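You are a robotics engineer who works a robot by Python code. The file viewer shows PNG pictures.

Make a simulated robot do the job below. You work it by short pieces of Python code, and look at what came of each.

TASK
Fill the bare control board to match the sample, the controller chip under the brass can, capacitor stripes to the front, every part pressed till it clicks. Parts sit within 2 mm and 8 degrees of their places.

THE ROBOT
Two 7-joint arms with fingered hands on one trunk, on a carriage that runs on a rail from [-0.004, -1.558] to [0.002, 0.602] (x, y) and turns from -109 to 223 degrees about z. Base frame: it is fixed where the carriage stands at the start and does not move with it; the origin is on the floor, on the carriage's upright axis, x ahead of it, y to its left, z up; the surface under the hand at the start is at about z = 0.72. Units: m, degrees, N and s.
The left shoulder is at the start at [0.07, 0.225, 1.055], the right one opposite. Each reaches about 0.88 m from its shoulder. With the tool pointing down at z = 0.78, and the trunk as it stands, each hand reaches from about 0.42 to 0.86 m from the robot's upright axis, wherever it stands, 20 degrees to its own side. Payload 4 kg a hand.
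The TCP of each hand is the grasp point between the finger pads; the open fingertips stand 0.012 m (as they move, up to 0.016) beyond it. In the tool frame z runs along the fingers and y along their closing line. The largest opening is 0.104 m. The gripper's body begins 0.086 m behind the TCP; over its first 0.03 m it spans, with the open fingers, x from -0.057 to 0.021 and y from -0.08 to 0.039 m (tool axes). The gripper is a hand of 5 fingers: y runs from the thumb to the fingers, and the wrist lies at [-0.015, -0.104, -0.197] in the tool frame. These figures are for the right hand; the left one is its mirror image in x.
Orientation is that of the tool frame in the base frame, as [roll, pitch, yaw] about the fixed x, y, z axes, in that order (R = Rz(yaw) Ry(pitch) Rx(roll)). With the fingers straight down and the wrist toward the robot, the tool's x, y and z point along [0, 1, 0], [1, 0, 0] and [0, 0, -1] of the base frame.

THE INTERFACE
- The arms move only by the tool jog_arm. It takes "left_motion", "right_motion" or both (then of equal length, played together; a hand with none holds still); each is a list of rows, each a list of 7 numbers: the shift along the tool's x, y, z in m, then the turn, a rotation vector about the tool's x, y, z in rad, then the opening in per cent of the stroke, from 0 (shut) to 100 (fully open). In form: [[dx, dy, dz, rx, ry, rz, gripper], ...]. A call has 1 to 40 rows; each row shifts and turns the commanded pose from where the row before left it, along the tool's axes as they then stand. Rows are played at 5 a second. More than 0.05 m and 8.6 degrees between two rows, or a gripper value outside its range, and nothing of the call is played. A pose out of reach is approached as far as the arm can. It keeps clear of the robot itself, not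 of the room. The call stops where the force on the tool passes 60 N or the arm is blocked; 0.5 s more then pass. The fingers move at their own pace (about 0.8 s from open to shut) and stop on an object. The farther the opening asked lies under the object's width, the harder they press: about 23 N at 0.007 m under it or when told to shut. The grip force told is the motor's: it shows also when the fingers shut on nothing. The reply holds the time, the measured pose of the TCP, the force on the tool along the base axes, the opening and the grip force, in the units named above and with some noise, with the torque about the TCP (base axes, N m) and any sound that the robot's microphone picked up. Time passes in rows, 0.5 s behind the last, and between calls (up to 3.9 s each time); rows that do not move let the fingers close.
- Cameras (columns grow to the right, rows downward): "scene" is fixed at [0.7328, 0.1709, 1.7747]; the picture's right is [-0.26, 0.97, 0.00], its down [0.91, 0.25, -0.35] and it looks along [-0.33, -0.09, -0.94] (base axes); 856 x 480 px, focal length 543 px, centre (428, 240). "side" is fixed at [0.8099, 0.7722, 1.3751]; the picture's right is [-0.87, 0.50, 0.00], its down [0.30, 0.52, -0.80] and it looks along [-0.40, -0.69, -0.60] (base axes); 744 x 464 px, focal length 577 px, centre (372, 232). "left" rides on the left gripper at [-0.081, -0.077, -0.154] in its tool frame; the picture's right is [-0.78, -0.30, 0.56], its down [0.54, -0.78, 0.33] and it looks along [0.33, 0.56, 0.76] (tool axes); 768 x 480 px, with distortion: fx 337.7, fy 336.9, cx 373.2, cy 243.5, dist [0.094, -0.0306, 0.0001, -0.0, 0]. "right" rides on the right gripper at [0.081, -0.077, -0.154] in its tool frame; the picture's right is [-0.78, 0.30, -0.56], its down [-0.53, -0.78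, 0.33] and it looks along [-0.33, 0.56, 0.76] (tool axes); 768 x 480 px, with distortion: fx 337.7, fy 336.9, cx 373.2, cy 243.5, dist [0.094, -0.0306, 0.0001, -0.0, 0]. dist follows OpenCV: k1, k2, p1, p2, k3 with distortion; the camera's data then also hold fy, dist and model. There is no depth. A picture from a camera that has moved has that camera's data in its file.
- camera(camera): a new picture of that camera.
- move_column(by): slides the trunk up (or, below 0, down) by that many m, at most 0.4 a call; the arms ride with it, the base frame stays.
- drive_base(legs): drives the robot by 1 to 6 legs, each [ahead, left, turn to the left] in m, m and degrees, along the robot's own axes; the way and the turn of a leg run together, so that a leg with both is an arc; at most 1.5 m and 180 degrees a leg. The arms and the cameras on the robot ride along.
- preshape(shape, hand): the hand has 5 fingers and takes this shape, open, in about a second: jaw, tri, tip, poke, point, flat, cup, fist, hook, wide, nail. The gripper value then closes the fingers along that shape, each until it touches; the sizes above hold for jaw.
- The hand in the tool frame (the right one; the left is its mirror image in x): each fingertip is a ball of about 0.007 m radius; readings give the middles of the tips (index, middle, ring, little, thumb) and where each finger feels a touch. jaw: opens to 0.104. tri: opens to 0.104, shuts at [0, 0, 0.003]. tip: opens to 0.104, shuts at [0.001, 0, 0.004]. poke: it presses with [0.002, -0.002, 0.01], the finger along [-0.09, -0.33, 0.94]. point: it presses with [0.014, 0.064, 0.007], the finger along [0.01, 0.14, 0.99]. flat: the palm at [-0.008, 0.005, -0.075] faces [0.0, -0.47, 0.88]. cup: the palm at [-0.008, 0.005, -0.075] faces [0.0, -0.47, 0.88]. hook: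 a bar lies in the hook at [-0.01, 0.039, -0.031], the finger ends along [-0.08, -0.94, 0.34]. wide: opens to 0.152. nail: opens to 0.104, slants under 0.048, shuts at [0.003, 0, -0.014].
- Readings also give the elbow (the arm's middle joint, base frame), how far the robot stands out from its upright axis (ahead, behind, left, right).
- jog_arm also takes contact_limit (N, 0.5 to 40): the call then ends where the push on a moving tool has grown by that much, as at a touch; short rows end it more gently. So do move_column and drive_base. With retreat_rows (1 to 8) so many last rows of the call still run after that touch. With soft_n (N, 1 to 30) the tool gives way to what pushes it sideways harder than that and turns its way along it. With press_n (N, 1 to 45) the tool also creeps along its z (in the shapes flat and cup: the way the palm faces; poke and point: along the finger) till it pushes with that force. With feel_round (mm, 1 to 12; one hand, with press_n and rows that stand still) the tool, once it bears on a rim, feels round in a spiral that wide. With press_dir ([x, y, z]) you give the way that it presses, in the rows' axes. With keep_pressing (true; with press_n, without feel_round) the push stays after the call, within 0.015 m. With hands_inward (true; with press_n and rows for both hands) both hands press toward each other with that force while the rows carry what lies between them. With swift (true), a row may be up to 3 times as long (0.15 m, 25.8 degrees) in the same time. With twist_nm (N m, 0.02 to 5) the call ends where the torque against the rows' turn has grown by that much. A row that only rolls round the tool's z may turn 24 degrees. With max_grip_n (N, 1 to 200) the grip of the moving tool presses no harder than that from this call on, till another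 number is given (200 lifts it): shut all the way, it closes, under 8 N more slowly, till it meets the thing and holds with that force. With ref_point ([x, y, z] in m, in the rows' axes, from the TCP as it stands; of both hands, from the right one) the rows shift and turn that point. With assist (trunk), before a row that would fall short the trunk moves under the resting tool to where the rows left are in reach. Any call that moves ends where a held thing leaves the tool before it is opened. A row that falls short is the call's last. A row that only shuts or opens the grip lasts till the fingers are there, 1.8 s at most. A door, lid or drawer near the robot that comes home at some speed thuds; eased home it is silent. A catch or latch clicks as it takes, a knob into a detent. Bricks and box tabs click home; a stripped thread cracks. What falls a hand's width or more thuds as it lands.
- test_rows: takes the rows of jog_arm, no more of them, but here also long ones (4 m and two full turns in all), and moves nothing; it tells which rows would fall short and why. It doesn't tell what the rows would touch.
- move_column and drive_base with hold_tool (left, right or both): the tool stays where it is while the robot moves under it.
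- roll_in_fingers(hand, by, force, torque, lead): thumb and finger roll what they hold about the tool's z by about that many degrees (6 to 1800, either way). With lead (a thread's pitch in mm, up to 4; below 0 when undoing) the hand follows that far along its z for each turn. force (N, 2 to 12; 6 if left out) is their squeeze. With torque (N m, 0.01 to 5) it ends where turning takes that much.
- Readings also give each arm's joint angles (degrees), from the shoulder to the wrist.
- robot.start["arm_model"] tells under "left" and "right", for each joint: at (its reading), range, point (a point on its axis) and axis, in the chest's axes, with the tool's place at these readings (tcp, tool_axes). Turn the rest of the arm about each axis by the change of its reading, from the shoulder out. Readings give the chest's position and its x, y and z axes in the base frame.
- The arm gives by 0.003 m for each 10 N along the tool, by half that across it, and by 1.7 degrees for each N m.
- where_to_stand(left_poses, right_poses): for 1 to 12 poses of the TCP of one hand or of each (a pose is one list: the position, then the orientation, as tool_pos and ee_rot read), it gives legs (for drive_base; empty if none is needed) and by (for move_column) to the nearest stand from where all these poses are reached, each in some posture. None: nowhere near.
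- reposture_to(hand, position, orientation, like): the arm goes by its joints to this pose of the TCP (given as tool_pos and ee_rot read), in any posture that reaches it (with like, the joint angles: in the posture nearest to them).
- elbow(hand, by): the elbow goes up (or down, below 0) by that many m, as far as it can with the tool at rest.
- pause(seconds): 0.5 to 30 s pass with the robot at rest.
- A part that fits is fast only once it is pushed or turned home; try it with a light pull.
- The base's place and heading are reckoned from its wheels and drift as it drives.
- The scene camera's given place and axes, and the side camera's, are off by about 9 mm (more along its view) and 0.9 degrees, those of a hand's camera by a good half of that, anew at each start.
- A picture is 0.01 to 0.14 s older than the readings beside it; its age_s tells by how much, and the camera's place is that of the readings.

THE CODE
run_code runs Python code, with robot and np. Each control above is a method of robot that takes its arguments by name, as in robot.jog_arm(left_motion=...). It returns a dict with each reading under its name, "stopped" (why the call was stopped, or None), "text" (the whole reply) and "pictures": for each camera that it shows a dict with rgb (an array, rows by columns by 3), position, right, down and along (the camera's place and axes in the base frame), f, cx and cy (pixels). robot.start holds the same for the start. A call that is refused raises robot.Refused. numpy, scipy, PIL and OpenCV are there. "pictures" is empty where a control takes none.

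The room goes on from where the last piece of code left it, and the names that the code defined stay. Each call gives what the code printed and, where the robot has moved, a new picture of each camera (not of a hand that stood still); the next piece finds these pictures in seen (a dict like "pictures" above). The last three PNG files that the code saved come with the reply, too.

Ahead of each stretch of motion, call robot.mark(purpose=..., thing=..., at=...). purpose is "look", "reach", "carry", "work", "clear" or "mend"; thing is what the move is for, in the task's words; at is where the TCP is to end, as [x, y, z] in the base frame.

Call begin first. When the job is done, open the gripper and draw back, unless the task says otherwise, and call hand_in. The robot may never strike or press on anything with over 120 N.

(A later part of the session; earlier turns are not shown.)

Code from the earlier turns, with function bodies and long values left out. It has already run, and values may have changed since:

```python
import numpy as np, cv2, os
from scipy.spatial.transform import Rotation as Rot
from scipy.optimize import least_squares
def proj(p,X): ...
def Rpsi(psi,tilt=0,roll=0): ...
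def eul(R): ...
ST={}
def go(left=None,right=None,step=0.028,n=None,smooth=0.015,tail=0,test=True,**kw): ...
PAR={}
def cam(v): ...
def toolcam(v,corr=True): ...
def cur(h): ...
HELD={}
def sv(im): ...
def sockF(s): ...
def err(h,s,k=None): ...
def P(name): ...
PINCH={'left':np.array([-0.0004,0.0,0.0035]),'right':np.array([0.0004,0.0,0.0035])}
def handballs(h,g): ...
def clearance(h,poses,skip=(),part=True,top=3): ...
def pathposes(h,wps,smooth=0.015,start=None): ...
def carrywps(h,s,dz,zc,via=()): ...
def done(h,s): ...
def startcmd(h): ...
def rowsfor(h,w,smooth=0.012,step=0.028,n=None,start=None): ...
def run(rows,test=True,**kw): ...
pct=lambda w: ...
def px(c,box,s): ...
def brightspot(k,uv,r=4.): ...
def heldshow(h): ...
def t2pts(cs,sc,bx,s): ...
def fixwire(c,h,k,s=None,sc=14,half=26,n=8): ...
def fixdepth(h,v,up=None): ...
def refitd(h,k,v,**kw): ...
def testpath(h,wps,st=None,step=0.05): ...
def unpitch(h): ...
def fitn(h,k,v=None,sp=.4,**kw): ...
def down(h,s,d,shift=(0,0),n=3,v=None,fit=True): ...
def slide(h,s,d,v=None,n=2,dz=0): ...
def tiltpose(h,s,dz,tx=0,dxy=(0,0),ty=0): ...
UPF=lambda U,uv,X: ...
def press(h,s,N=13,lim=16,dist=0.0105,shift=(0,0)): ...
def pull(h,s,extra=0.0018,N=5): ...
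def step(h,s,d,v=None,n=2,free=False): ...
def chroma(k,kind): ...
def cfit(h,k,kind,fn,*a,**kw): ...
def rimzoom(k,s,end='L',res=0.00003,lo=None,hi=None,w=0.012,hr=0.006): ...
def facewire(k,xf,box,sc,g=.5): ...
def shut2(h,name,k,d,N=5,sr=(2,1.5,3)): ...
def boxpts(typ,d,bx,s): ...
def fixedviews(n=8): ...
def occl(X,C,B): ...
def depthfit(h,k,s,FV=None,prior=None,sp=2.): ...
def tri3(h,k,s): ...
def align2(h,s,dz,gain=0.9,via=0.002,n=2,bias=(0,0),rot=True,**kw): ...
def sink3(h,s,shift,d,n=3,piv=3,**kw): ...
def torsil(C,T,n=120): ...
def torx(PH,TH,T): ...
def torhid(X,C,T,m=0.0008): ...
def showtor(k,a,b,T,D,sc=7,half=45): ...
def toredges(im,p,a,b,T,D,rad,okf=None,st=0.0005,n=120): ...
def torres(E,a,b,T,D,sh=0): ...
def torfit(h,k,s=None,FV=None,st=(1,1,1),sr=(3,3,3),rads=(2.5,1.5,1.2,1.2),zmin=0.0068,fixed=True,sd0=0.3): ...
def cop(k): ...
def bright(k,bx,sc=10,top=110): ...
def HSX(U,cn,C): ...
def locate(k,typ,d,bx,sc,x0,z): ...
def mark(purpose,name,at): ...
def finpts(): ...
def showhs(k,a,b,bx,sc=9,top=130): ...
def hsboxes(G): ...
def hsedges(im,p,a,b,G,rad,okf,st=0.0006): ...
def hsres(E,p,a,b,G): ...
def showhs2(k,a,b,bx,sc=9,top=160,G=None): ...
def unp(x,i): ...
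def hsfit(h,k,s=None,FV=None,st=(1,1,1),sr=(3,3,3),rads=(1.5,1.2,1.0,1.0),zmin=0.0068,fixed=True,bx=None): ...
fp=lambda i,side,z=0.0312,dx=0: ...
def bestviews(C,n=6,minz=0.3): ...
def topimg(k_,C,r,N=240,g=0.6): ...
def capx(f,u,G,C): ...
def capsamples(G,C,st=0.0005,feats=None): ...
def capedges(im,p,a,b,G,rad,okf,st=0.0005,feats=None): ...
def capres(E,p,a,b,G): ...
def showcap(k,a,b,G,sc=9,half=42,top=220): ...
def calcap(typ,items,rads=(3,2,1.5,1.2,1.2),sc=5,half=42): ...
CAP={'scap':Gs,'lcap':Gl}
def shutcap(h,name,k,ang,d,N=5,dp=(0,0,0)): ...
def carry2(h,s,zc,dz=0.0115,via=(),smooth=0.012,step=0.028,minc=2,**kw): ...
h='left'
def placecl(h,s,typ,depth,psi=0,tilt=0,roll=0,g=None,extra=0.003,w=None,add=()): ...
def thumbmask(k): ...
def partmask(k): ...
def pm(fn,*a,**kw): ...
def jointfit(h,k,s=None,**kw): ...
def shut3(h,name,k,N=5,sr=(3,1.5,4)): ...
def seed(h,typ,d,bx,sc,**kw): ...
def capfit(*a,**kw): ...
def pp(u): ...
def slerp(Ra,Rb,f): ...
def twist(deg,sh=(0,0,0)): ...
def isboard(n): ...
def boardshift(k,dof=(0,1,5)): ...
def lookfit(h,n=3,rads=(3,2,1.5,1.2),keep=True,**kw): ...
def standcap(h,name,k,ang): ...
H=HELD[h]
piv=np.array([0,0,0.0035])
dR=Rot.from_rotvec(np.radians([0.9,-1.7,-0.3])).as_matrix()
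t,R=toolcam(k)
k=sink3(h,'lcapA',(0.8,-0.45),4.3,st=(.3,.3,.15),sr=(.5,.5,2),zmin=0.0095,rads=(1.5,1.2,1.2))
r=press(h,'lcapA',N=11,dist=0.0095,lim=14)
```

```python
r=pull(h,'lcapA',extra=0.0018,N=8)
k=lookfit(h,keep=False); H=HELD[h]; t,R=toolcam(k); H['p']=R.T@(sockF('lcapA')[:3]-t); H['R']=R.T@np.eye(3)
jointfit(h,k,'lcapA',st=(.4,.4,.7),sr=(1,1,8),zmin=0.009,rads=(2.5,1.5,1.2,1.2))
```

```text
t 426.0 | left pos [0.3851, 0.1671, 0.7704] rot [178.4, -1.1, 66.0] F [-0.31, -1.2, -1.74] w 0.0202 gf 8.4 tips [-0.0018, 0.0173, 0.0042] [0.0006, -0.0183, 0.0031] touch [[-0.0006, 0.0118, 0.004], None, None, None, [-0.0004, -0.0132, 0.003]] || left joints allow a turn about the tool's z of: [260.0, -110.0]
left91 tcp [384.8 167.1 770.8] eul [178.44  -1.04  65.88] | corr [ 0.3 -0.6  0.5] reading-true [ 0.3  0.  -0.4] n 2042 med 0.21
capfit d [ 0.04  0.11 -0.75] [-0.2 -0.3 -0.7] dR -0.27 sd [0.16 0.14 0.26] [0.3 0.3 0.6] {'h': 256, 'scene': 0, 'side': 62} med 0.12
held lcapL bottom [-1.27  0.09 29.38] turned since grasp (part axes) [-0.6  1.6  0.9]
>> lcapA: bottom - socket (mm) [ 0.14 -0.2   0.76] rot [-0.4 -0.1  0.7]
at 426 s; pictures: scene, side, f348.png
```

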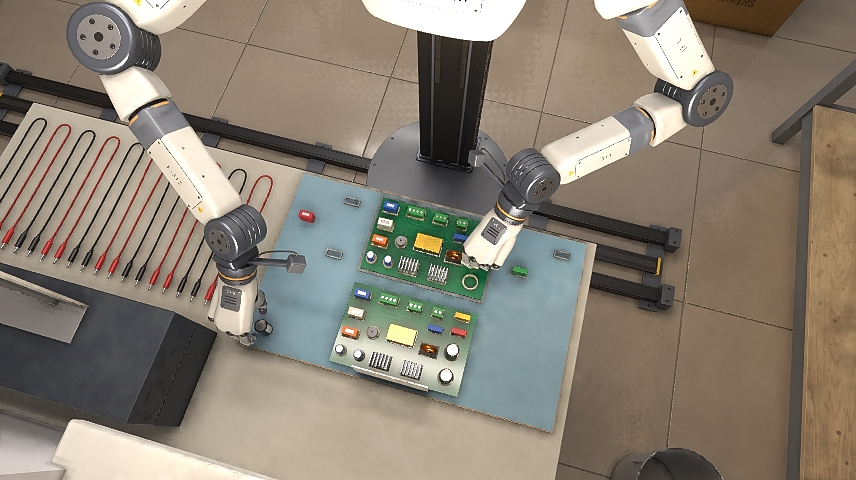

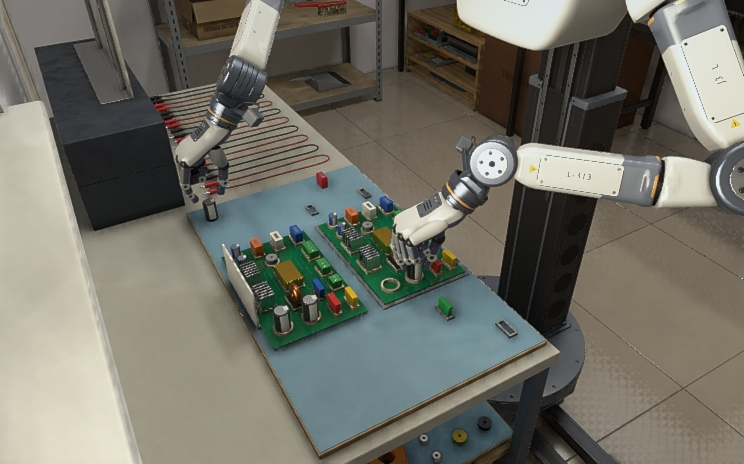

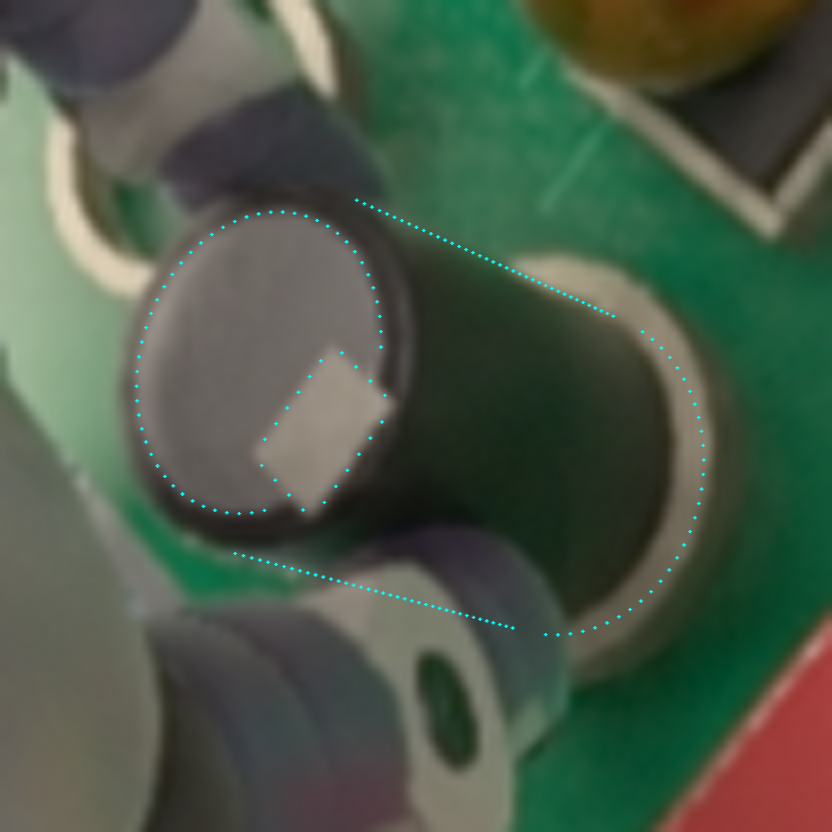

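```python
done(h,'lcapA'); r=run({h:[[0,0,0,0,0,0,pct(0.023)],[0,0,0,0,0,0,pct(0.031)],[0,0,0,0,0,0,pct(0.031)]]},test=False) if mark('clear','lcapL',cur(h)[0]) or True else None
st=startcmd(h); t,R0=st
w=[(t+[0,0,0.034],R0,None),(np.array([0.42,0.43,0.85]),Rpsi(10),pct(0.05))]
ps=pathposes(h,w,0.012,st); c=clearance(h,ps[1:],skip=['B_lcapA']); c2=clearance(h,[p_ for p_ in ps if p_[0][2]>0.795])
print(ST.get('left_touch'),ST['left_ft_force'])
if c>2 and c2>2 and not ST.get('left_touch') and np.linalg.norm(ST['left_ft_force'])<2:
    mark('clear','lcapL',w[-1][0]); r=run({h:rowsfor(h,w,0.012,start=st)})
h='right'; t,R0=cur(h); xy,zb,zt,a,typ=P('lcapR'); S=sockF('lcapB')
for psi in (0,20,30,40,50,60):
    R=Rpsi(psi)
    w=[(np.r_[xy,zt-0.009],R,None),(np.r_[xy,0.82],R,None),(np.r_[S[:2],0.82],R,None),(np.r_[S[:2],0.769],R,None)]
    print(psi,end=' '); testpath(h,w); placecl(h,'lcapB','lcap',0.014,psi,extra=0.007)
```

```text
t 427.5 | left pos [0.3857, 0.1668, 0.7712] rot [178.4, -1.1, 65.9] F [-0.02, -0.32, -0.49] w 0.031 gf 0.1 tips [0.0005, 0.0215, 0.0037] [0.0002, -0.023, 0.0037] touch None || left joints allow a turn about the tool's z of: [260.0, -110.0]
clearance left [(7.4, 'B_red.top', (0, 6)), (11.5, 'B_tor.ring', (0, 1)), (14.4, 'B_red', (0, 6))]
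clearance left [(10.3, 'B_lcapA', (0, 0)), (21.3, 'B_tor.ring', (0, 0)), (24.9, 'B_red.top', (0, 6))]
None [-0.2, 0.4, -0.3]
t 430.2 | left pos [0.4211, 0.4285, 0.8493] rot [179.9, 0.1, 100.0] F [-0.1, 0.6, 0.0] w 0.0489 gf 0.1 tips [-0.0001, 0.0321, 0.0043] [-0.0002, -0.0328, 0.0032] touch None || left joints allow a turn about the tool's z of: [20.0, -80.0]
0 every row is in reach
right fingertips at the last pose, as now bent (base frame): [[0.454, 0.166, 0.765], [0.426, 0.156, 0.816], [0.423, 0.14, 0.825], [0.421, 0.128, 0.831], [0.405, 0.165, 0.766]]
lcapB depth 0.014 psi 0 tilt 0 roll 0 clearance right [(1.5, 'B_lcapA', (0, 8)), (18.5, 'B_tor.ring', (0, 8))]
    open: clearance right [(-2.1, 'B_lcapA', (0, 8)), (17.2, 'B_tor.ring', (0, 8))]
20 every row is in reach
right fingertips at the last pose, as now bent (base frame): [[0.452, 0.174, 0.766], [0.429, 0.155, 0.817], [0.432, 0.139, 0.826], [0.434, 0.127, 0.831], [0.407, 0.157, 0.767]]
lcapB depth 0.014 psi 20 tilt 0 roll 0 clearance right [(4.1, 'B_lcapA', (0, 8)), (12.0, 'B_tor.ring', (0, 8))]
    open: clearance right [(1.1, 'B_lcapA', (0, 8)), (8.7, 'B_tor.ring', (0, 8))]
30 every row is in reach
right fingertips at the last pose, as now bent (base frame): [[0.45, 0.178, 0.766], [0.431, 0.156, 0.817], [0.437, 0.14, 0.826], [0.441, 0.129, 0.831], [0.408, 0.153, 0.767]]
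lcapB depth 0.014 psi 30 tilt 0 roll 0 clearance right [(7.0, 'B_lcapA', (0, 8)), (10.2, 'B_tor.ring', (0, 8))]
    open: clearance right [(4.8, 'B_lcapA', (0, 8)), (6.1, 'B_tor.ring', (0, 8))]
40 every row is in reach
right fingertips at the last pose, as now bent (base frame): [[0.448, 0.181, 0.766], [0.433, 0.156, 0.817], [0.441, 0.141, 0.825], [0.447, 0.131, 0.831], [0.411, 0.149, 0.767]]
lcapB depth 0.014 psi 40 tilt 0 roll 0 clearance right [(9.9, 'B_tor.ring', (0, 8)), (10.6, 'B_lcapA', (0, 8))]
    open: clearance right [(5.7, 'B_tor.ring', (0, 8)), (9.3, 'B_lcapA', (0, 8))]
50 every row is in reach
right fingertips at the last pose, as now bent (base frame): [[0.445, 0.184, 0.766], [0.434, 0.156, 0.817], [0.445, 0.144, 0.825], [0.453, 0.134, 0.831], [0.414, 0.146, 0.767]]
lcapB depth 0.014 psi 50 tilt 0 roll 0 clearance right [(11.1, 'B_tor.ring', (0, 8)), (14.6, 'B_lcapA', (0, 8))]
    open: clearance right [(7.5, 'B_tor.ring', (0, 8)), (14.2, 'B_lcapA', (0, 8))]
60 every row is in reach
right fingertips at the last pose, as now bent (base frame): [[0.441, 0.186, 0.766], [0.436, 0.157, 0.817], [0.448, 0.147, 0.825], [0.458, 0.139, 0.831], [0.418, 0.144, 0.767]]
lcapB depth 0.014 psi 60 tilt 0 roll 0 clearance right [(13.6, 'B_tor.ring', (0, 8)), (18.8, 'B_lcapA', (0, 8))]
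    open: clearance right [(11.0, 'B_tor.ring', (0, 8)), (17.6, 'B_hs1', (0, 8))]
at 430 s; pictures: scene, left, side
```

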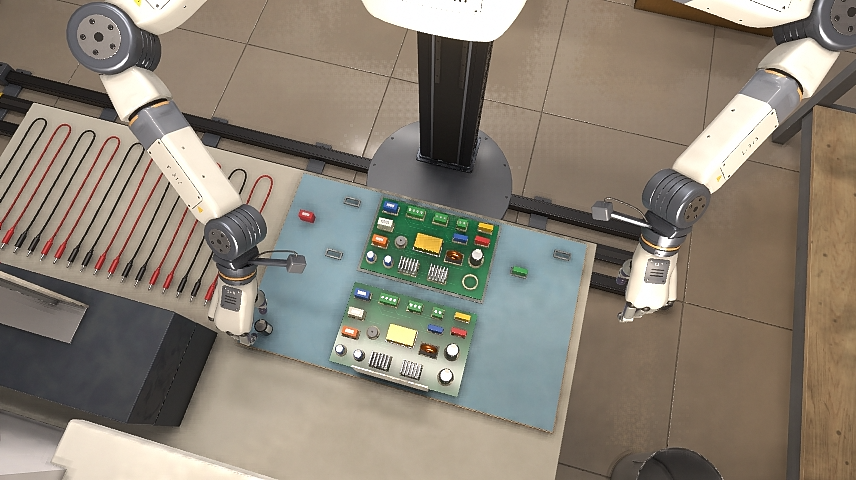

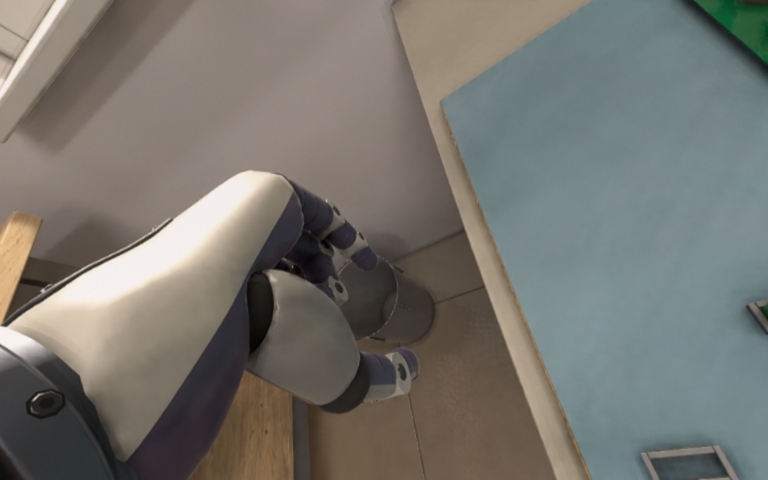

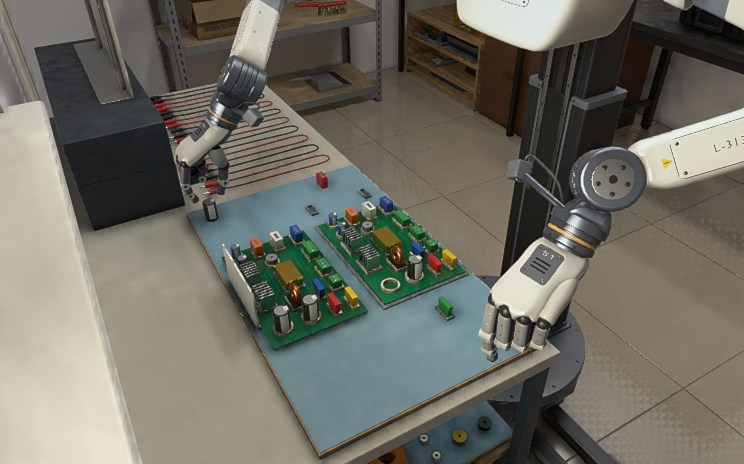

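```python
def hit(p,uv,z):
    f=lambda x:proj(p,np.array([[x[0],x[1],z]]))[0]-uv
    return least_squares(f,[0.5,0]).x
FV=fixedviews(); ps_,pd=FV['scene'][1],FV['side'][1]
print('box bottom',hit(ps_,(216,333),0.7208),hit(ps_,(180,424),0.7208),hit(pd,(185,207),0.7208),hit(pd,(92,230),0.7208))
o=least_squares(lambda x:np.r_[proj(ps_,x[None])[0]-(177,313),proj(pd,x[None])[0]-(168,153)],[0.6,-0.3,0.85]); print(o.x,o.fun)
k=lookfit(h,keep=False); dR_,aR,topR=standcap(h,'lcapR',k,0.6)
for psi in (0,40):
    R=Rpsi(psi); B=handballs(h,0.036); Bw=np.r_[xy,0.763]+B[:,:3]@R.T; i=np.argsort(Bw[:,1]-B[:,3])[:5]; print(psi,[(np.round(Bw[j],3),B[j,3]) for j in i])
```

```text
box bottom [ 0.65657037 -0.28761692] [ 0.83084082 -0.28546151] [ 0.65726889 -0.27731463] [ 0.83653629 -0.29050642]
[ 0.65296954 -0.32440291  0.82473739] [-0.84675898  1.91484757  2.2905609  -0.62030064]
right98 tcp [ 624.5 -193.1  788.8] eul [-1.7999e+02 -7.0000e-02  8.9950e+01] | corr [ 0.4  0.4 -1.1] reading-true [-1.4  1.1  1.3] n 135 med 0.4
capfit d [-0.43 -0.09 -0.69] [-0.2 -0.   0.6] dR 0.01 sd [0.08 0.09 0.13] [0.1 0.1 0.3] {'h': 500, 'scene': 272, 'side': 279} med 0.19
held lcapR bottom [ 1.15  0.56 54.84] turned since grasp (part axes) [-0.  -0.2 -0.6]
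bottom world [ 625.1  -191.89  733.99] vs model [ 0.14 -0.46  0.69] tilt [-0.  -0.2] yaw -0.0 top in tool [ 1.22  0.4  15.12]
0 [(array([ 0.521, -0.206,  0.96 ]), np.float64(0.055)), (array([ 0.625, -0.226,  0.855]), np.float64(0.024)), (array([ 0.64 , -0.236,  0.831]), np.float64(0.01)), (array([ 0.555, -0.206,  0.923]), np.float64(0.038)), (array([ 0.59 , -0.206,  0.883]), np.float64(0.036))]
40 [(array([ 0.555, -0.27 ,  0.96 ]), np.float64(0.055)), (array([ 0.581, -0.248,  0.923]), np.float64(0.038)), (array([ 0.608, -0.225,  0.883]), np.float64(0.036)), (array([ 0.647, -0.218,  0.855]), np.float64(0.024)), (array([ 0.598, -0.221,  0.838]), np.float64(0.02))]
at 430 s; pictures: f349.png
```

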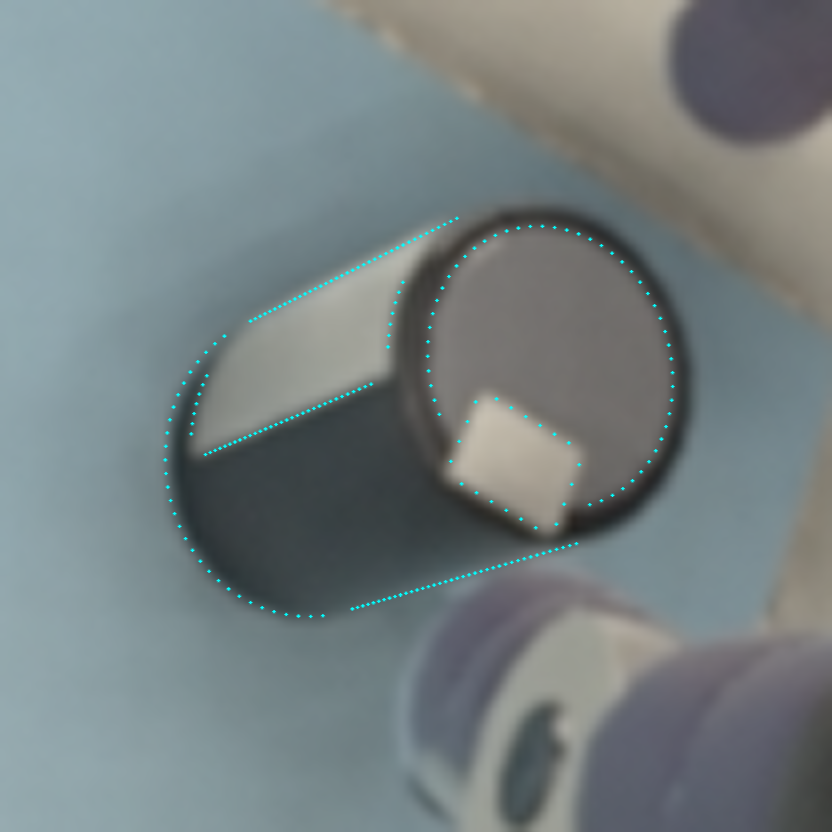

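```python
R=Rpsi(40); xy,zb,zt,a,typ=P('lcapR'); t,R0=cur(h)
p=np.r_[xy+dR_[:2],zt-0.0135]-R@PINCH[h]; mark('reach','lcapR',p)
w=[(np.r_[p[:2],p[2]+0.006],R,None),(p,R,None)]; clearance(h,pathposes(h,w,0.002),skip=['P_lcapR'])
r=go(**{h:w},n=8,smooth=0.002,tail=1)
k=lookfit(h,keep=False); dR_,aR,topR=standcap(h,'lcapR',k,0.)
```

```text
clearance right [(18.4, 'mat', (50, 6)), (38.5, 'instr', (21, 22)), (80.9, 'plug', (50, 6))]
t 432.4 | right pos [0.6234, -0.1914, 0.7638] rot [-179.9, -0.1, 129.9] F [-0.3, 0.0, -1.1] w 0.0345 gf 0.2 tips [0.0019, 0.024, 0.0043] [-0.0008, -0.0251, 0.0026] touch None || right joints allow a turn about the tool's z of: [0.0, 0.0]
right99 tcp [ 624.1 -190.   764.3] eul [ 1.7998e+02 -1.6000e-01  1.2987e+02] | corr [0.8 0.3 0.4] reading-true [-0.7 -1.4 -0.5] n 266 med 0.38
capfit d [-0.11  0.01 -0.1 ] [-0.5 -0.1 -0.2] dR 0.33 sd [0.07 0.06 0.12] [0.1 0.2 0.5] {'h': 337, 'scene': 128, 'side': 226} med 0.19
held lcapR bottom [-1.870e+00  1.000e-02  3.086e+01] turned since grasp (part axes) [ 0.2 -0.5  0.2]
bottom world [ 625.27 -191.4   733.4 ] vs model [0.3  0.03 0.1 ] tilt [ 0.2 -0.5] yaw 0.2 top in tool [-1.66 -0.32 -8.85]
at 432 s; pictures: scene, right, side, f350.png
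```

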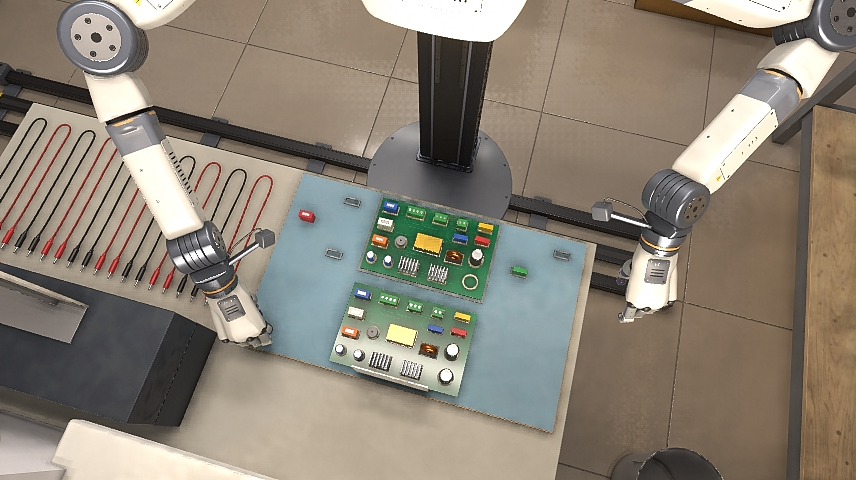

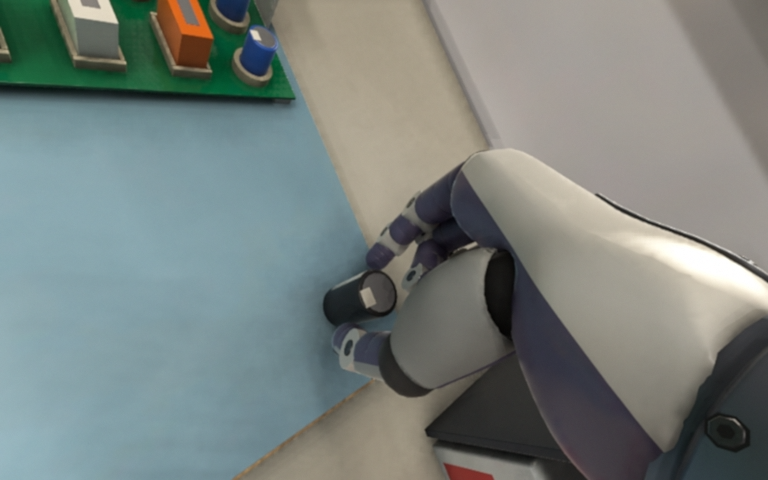

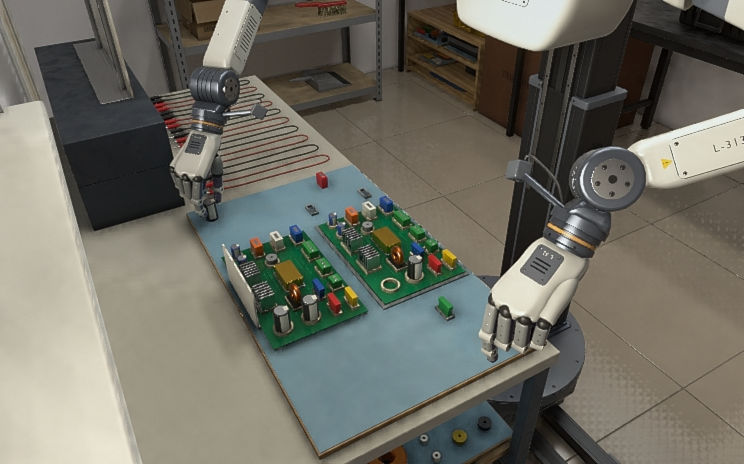

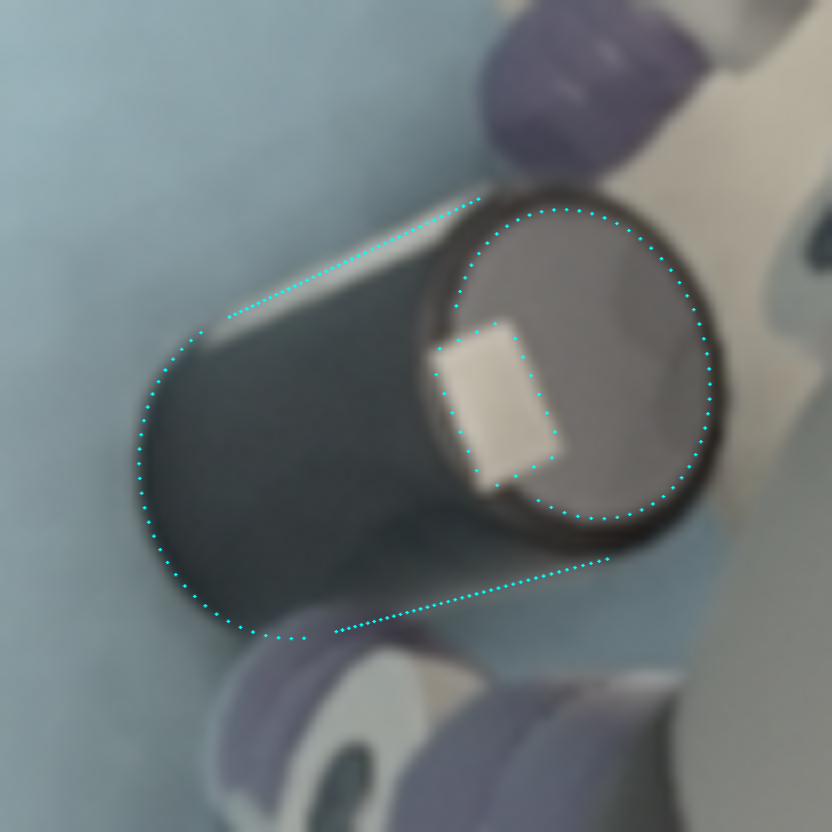

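```python
print(ST['right_joint angles'],[j['range'] for j in robot.start['arm_model']['right']['joints']] if 'joints' in robot.start['arm_model']['right'] else robot.start['arm_model']['right'].keys())
t,R=toolcam(k); d=R@np.array([-1.6,-0.1,0])+[0,0,-0.8]; print(np.round(d,2))
k=shutcap(h,'lcapR',k,0.1,d,8,dp=np.r_[dR_[:2],0]*1000)
```

```text
[77.7, 35.7, -120.9, 72.3, 94.2, -13.7, -3.3] dict_keys(['at', 'range', 'point', 'axis', 'slides', 'tcp', 'tool_axes'])
[ 0.95 -1.29 -0.8 ]
held lcapR bottom [-1.7  -0.24 30.97] turned since grasp (part axes) [0. 0. 0.]
t 434.2 | right pos [0.6242, -0.1927, 0.7626] rot [-179.9, -0.1, 129.9] F [0.16, 0.05, -0.15] w 0.0203 gf 8.3 tips [0.0004, 0.0161, 0.0043] [0.0006, -0.0184, 0.0025] touch [[0.0007, 0.0124, 0.0031], None, None, None, [0.0008, -0.0131, 0.0025]] || right joints allow a turn about the tool's z of: [0.0, 0.0]
right100 tcp [ 624.6 -192.1  763. ] eul [ 1.8000e+02 -1.1000e-01  1.2986e+02] | corr [0.9 0.5 0.1] reading-true [-0.4 -0.6 -0.4] n 177 med 0.31
capfit d [ 0.68 -1.23 -1.09] [ 2.2 -0.4  0.1] dR -0.4 sd [0.07 0.07 0.11] [0.2 0.2 0.6] {'h': 287, 'scene': 136, 'side': 216} med 0.15
held lcapR bottom [ 0.21 -2.13 29.06] turned since grasp (part axes) [-1.7  1.4 -0.1]
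at 434 s; pictures: scene, right, side, f351.png
```

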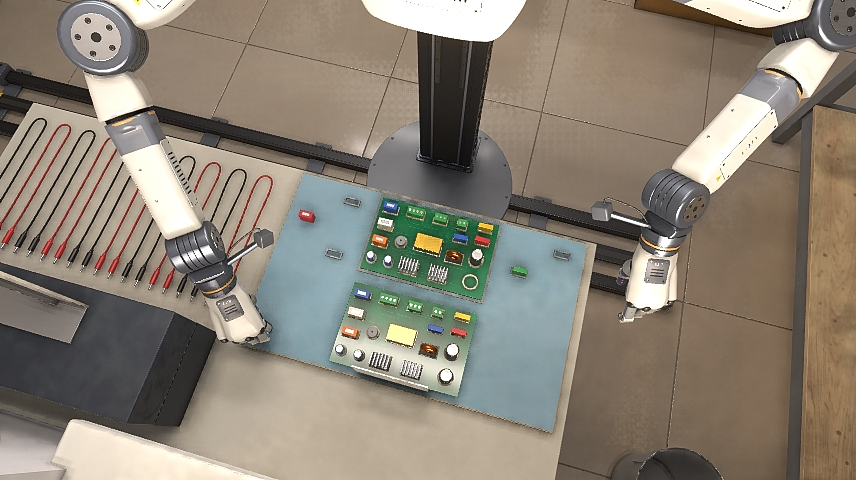

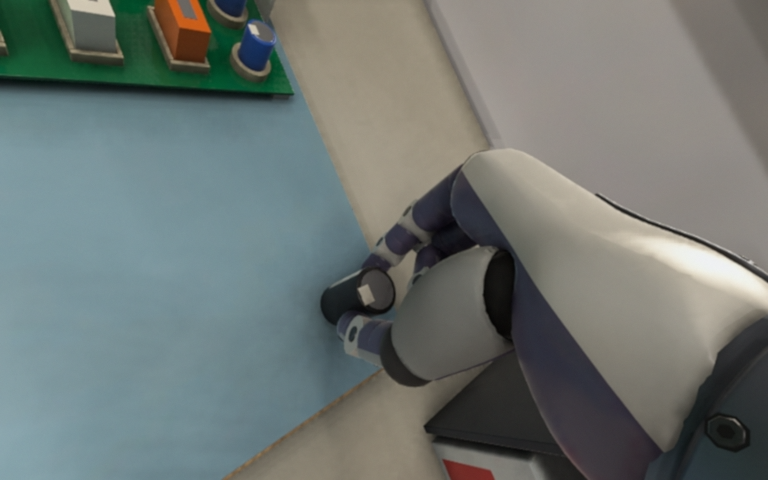

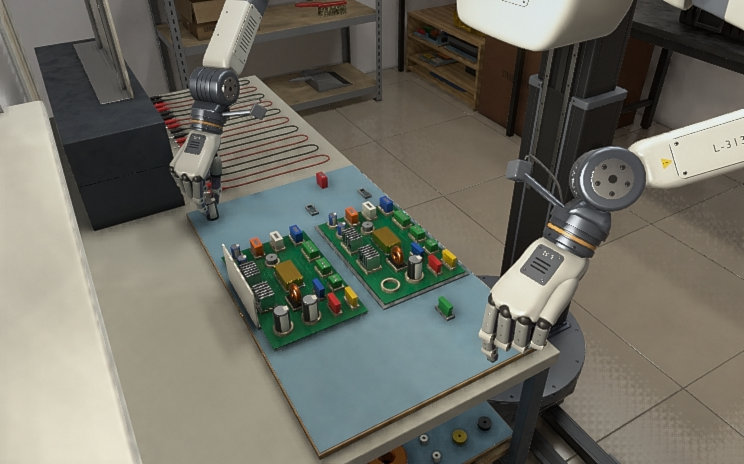

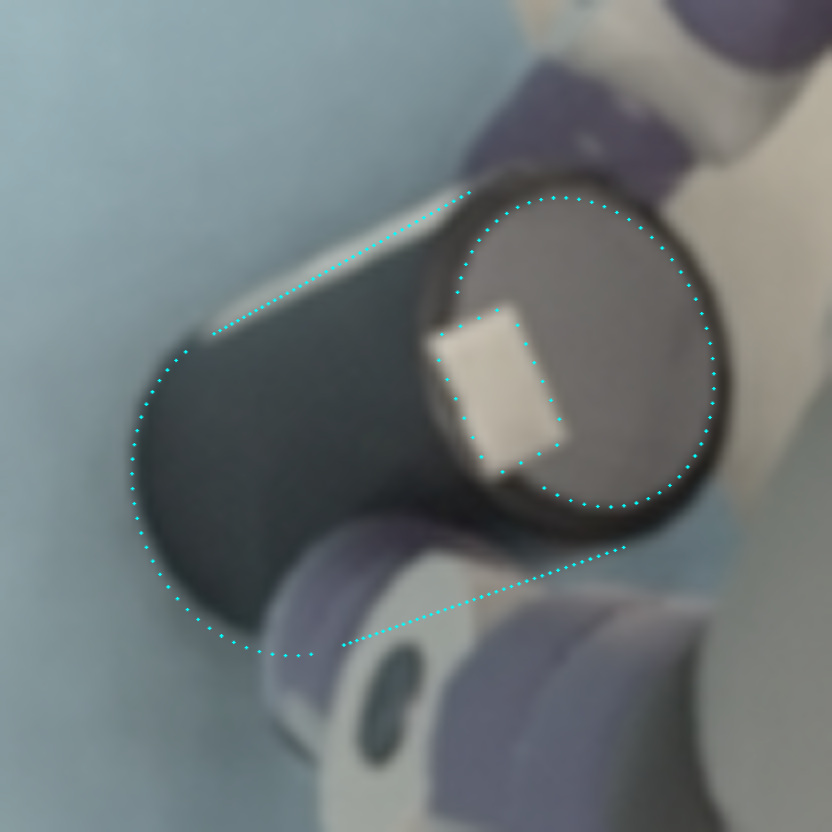

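```python
H=HELD[h]; t,R=toolcam(k); top=H['p']+H['R']@[0,0,CAP['lcap']['H']]; H['R']=R.T@np.eye(3); H['p']=top-H['R']@[0,0,CAP['lcap']['H']]; H['p'][2]=(R.T@(np.r_[t[:2],PAR['z.mat']]-t))[2]
sv(capfit(h,k,st=(.7,.7,.15),sr=(.2,.2,3),rads=(2,1.5,1.2,1.2),zmin=-0.02))
H['flip']=-90.; print(robot.start['arm_model']['right']['range'])
w=carrywps(h,'lcapB',0.0135,0.82); print([(np.round(a,3),np.round(eul(b),1)) for a,b,c in w]); clearance(h,pathposes(h,w,0.012)[2:]); testpath(h,w)
```

```text
capfit d [-0.11  0.21 -0.37] [ 0.1 -0.1 -0.5] dR 0.37 sd [0.07 0.07 0.1 ] [0.1 0.1 0.6] {'h': 318, 'scene': 135, 'side': 213} med 0.19
held lcapR bottom [ 0.42 -0.45 29.37] turned since grasp (part axes) [-0.1  0.1  0.4]
[[-66.0, 170.0], [-23.0, 147.0], [-147.0, 147.0], [2.0, 144.0], [-164.0, 164.0], [-115.0, 115.0], [-172.0, 172.0]]
[(array([ 0.625, -0.192,  0.812]), array([ 1.800e+02, -1.000e-01,  1.299e+02])), (array([0.438, 0.155, 0.82 ]), array([179.9,  -0.2, 129.3])), (array([0.433, 0.166, 0.804]), array([179.9,  -0.2, 129.3])), (array([0.433, 0.166, 0.784]), array([179.9,  -0.2, 129.3]))]
clearance right [(15.6, 'B_lcapA', (48, 6)), (17.5, 'B_tor.ring', (48, 7)), (17.8, 'B_hs1', (39, 28))]
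every row is in reach
right fingertips at the last pose, as now bent (base frame): [[0.443, 0.176, 0.779], [0.434, 0.156, 0.838], [0.442, 0.142, 0.846], [0.447, 0.132, 0.851], [0.417, 0.154, 0.78]]
at 434 s; pictures: scene, side, f352.png
```

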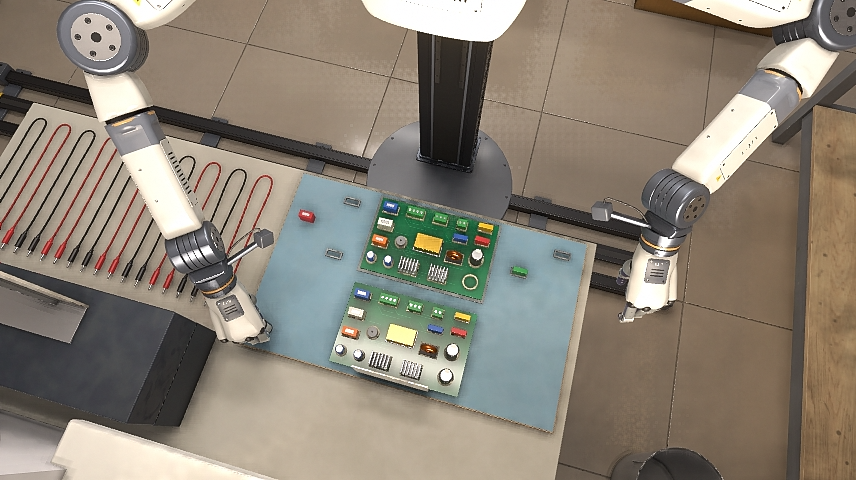

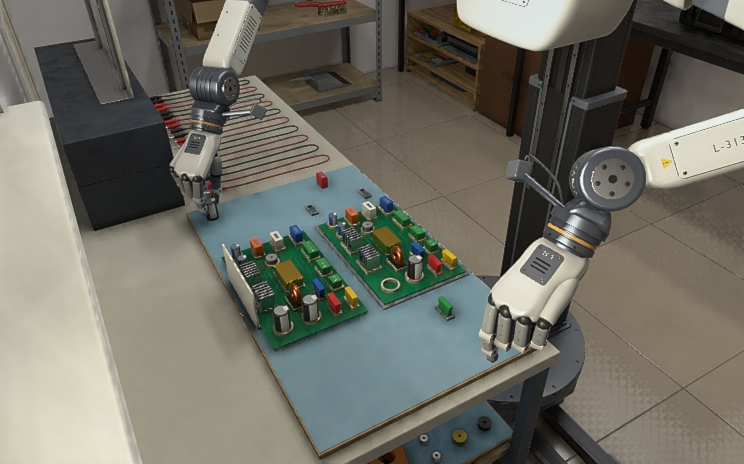

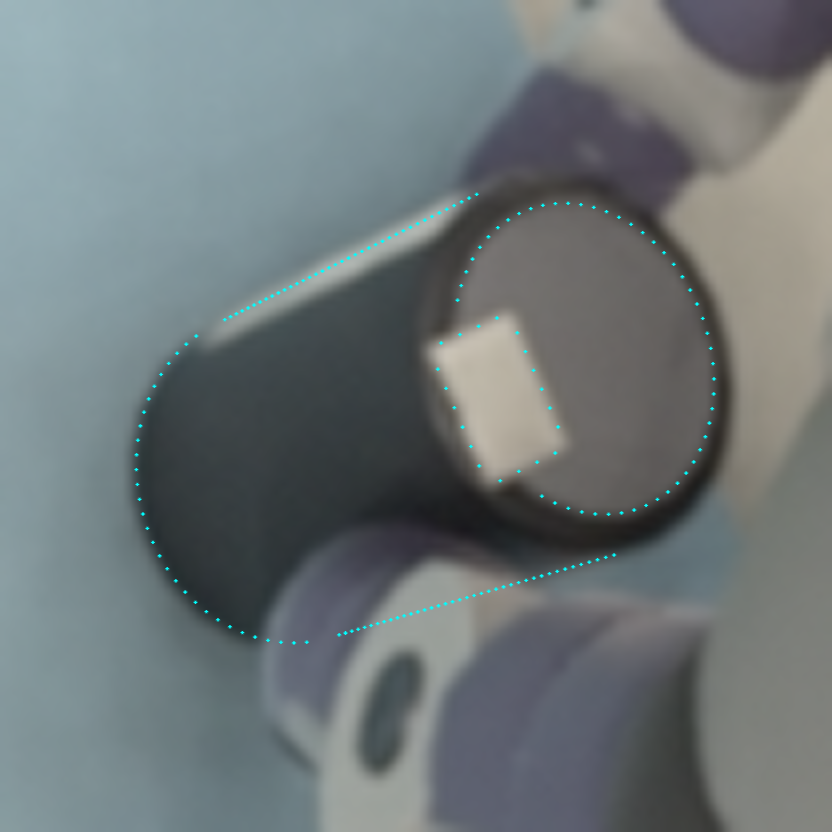

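```python
k=carry2(h,'lcapB',0.82,dz=0.0135,step=0.026,st=(1,1,.3),sr=(2,2,4),zmin=0.008,rads=(2.5,1.5,1.2,1.2))
```

```text
clearance right [(15.6, 'B_lcapA', (48, 6)), (17.5, 'B_tor.ring', (48, 7)), (17.8, 'B_hs1', (39, 28))]
end eul [179.9  -0.2 129.3]
t 438.5 | right pos [0.4305, 0.1655, 0.7832] rot [-179.9, 0.0, 129.2] F [-0.02, -0.27, -0.13] w 0.0204 gf 8.4 tips [0.0004, 0.0161, 0.0043] [0.0017, -0.0185, 0.0033] touch [[-0.0001, 0.0115, 0.0045], None, None, None, [0.0011, -0.014, 0.0021]] || right joints allow a turn about the tool's z of: [60.0, -40.0]
right101 tcp [431.  166.1 783.2] eul [-1.7990e+02 -1.7000e-01  1.2948e+02] | corr [1.2 0.2 0.1] reading-true [-0.5 -0.6  0. ] n 692 med 0.34
capfit d [ 0.41 -0.61  0.05] [ 1.9 -0.5  2.8] dR -0.24 sd [0.09 0.09 0.15] [0.2 0.3 0.7] {'h': 291, 'scene': 0, 'side': 112} med 0.22
held lcapR bottom [ 0.66 -1.92 29.39] turned since grasp (part axes) [-1.6  1.3 -2.4]
>> lcapB: bottom - socket (mm) [-3.08 -0.75 13.07] rot [-1.7  1.4 -2.6]
at 439 s; pictures: scene, right, side, f353.png, f354.png
```

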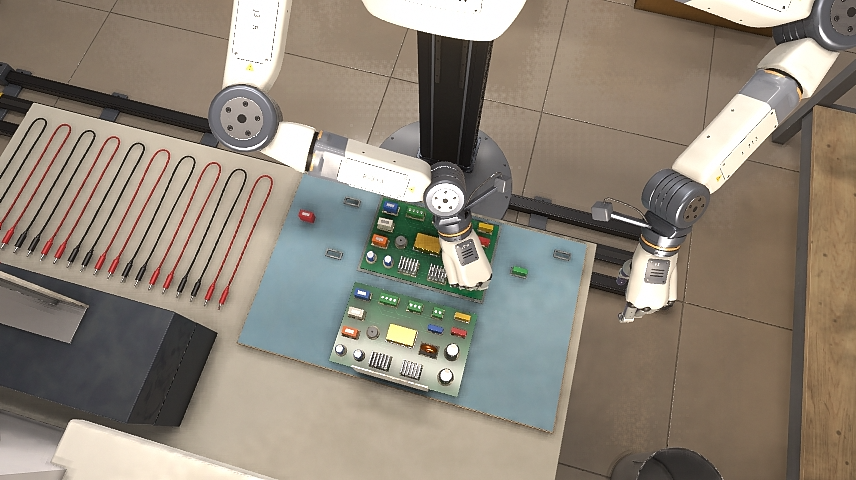

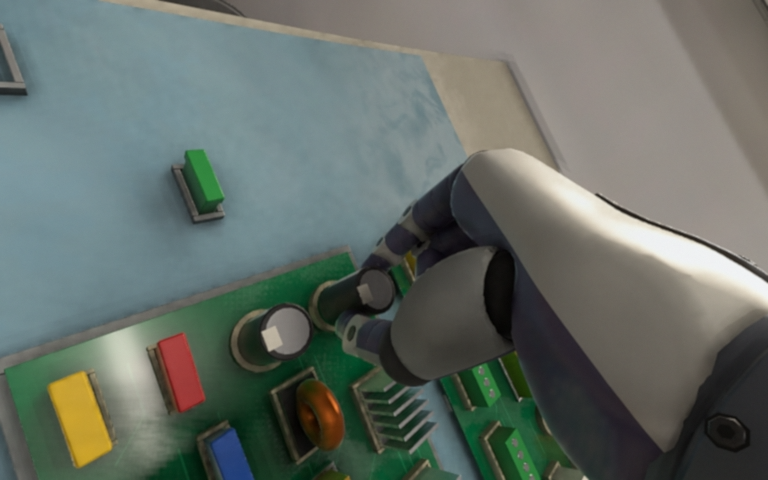

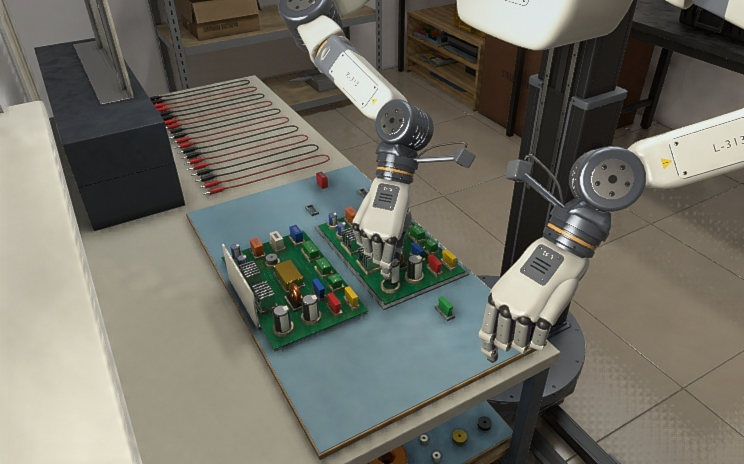

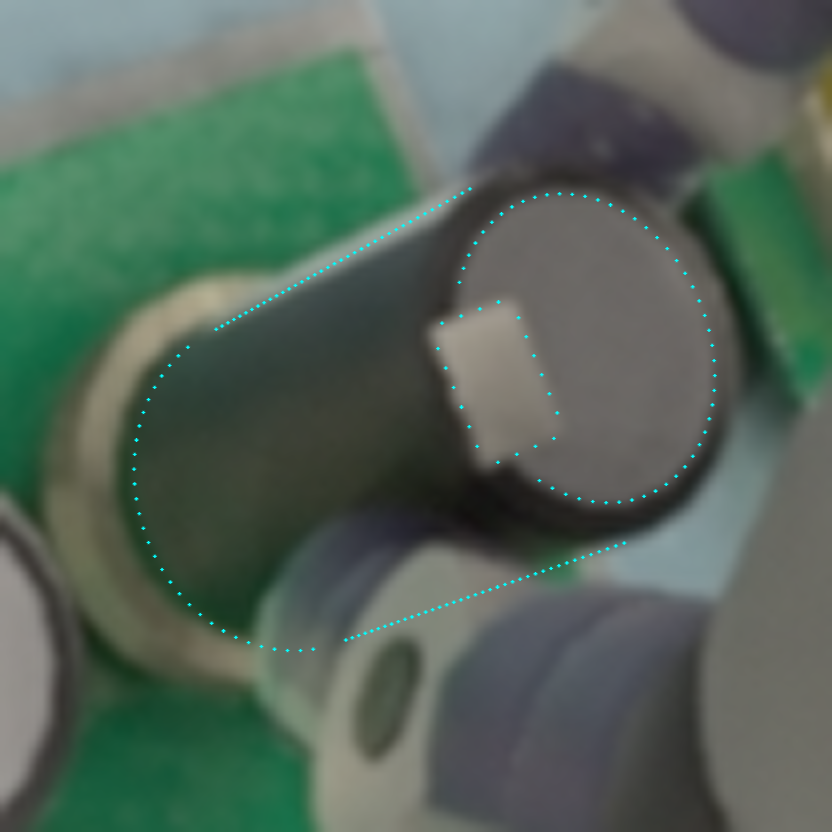

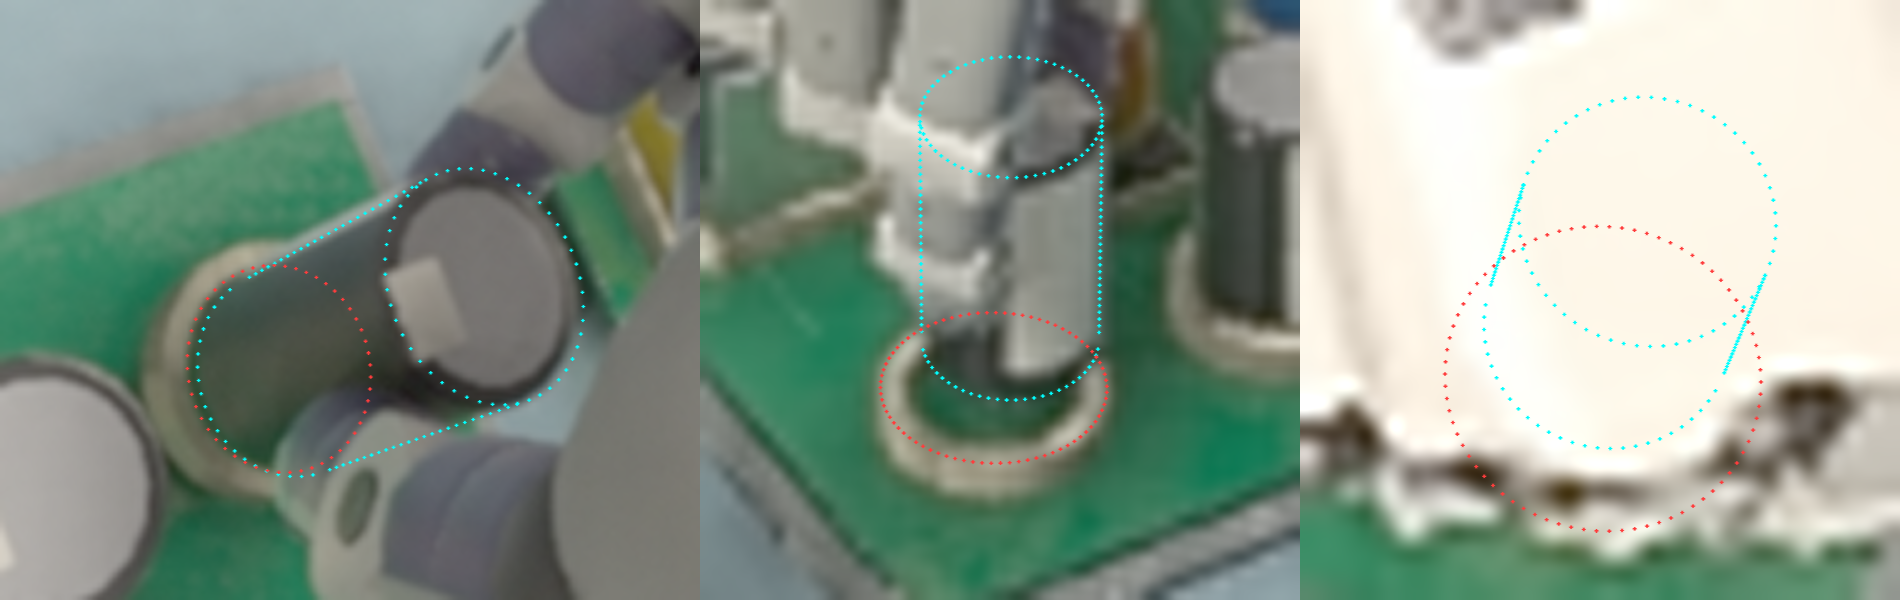

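```python
H=HELD[h]; Hfit=(H['p'].copy(),H['R'].copy()); dR=Rot.from_rotvec(np.radians([1.9,-0.5,2.8])).as_matrix()
pprev=piv+dR.T@(H['p']-piv-np.array([0.41,-0.61,0.05])/1000); Rprev=dR.T@H['R']
b=np.array((312,255,402,335)); sc=10
def drawcap(k,p_,R_,b,sc,top=200):
    o=bright(k,b,sc,top); p=cam(k); t,R=toolcam(k); a=t+R@p_; bb=R@R_; G=CAP['lcap']; C=bb.T@(p['position']-a)
    for f,u in capsamples(G,C,0.002):
        for q in proj(p,capx(f,u,G,C)@bb.T+a): cv2.circle(o,tuple(np.round(((q-b[:2]+.5)*sc-.5)*16).astype(int)),18,(0,255,255),-1,cv2.LINE_AA,4)
    return o
sv(np.hstack([drawcap('right100',pprev,Rprev,b,sc),drawcap(k,pprev,Rprev,b,sc,140)]))
```

```text
at 439 s; pictures: f355.png
```

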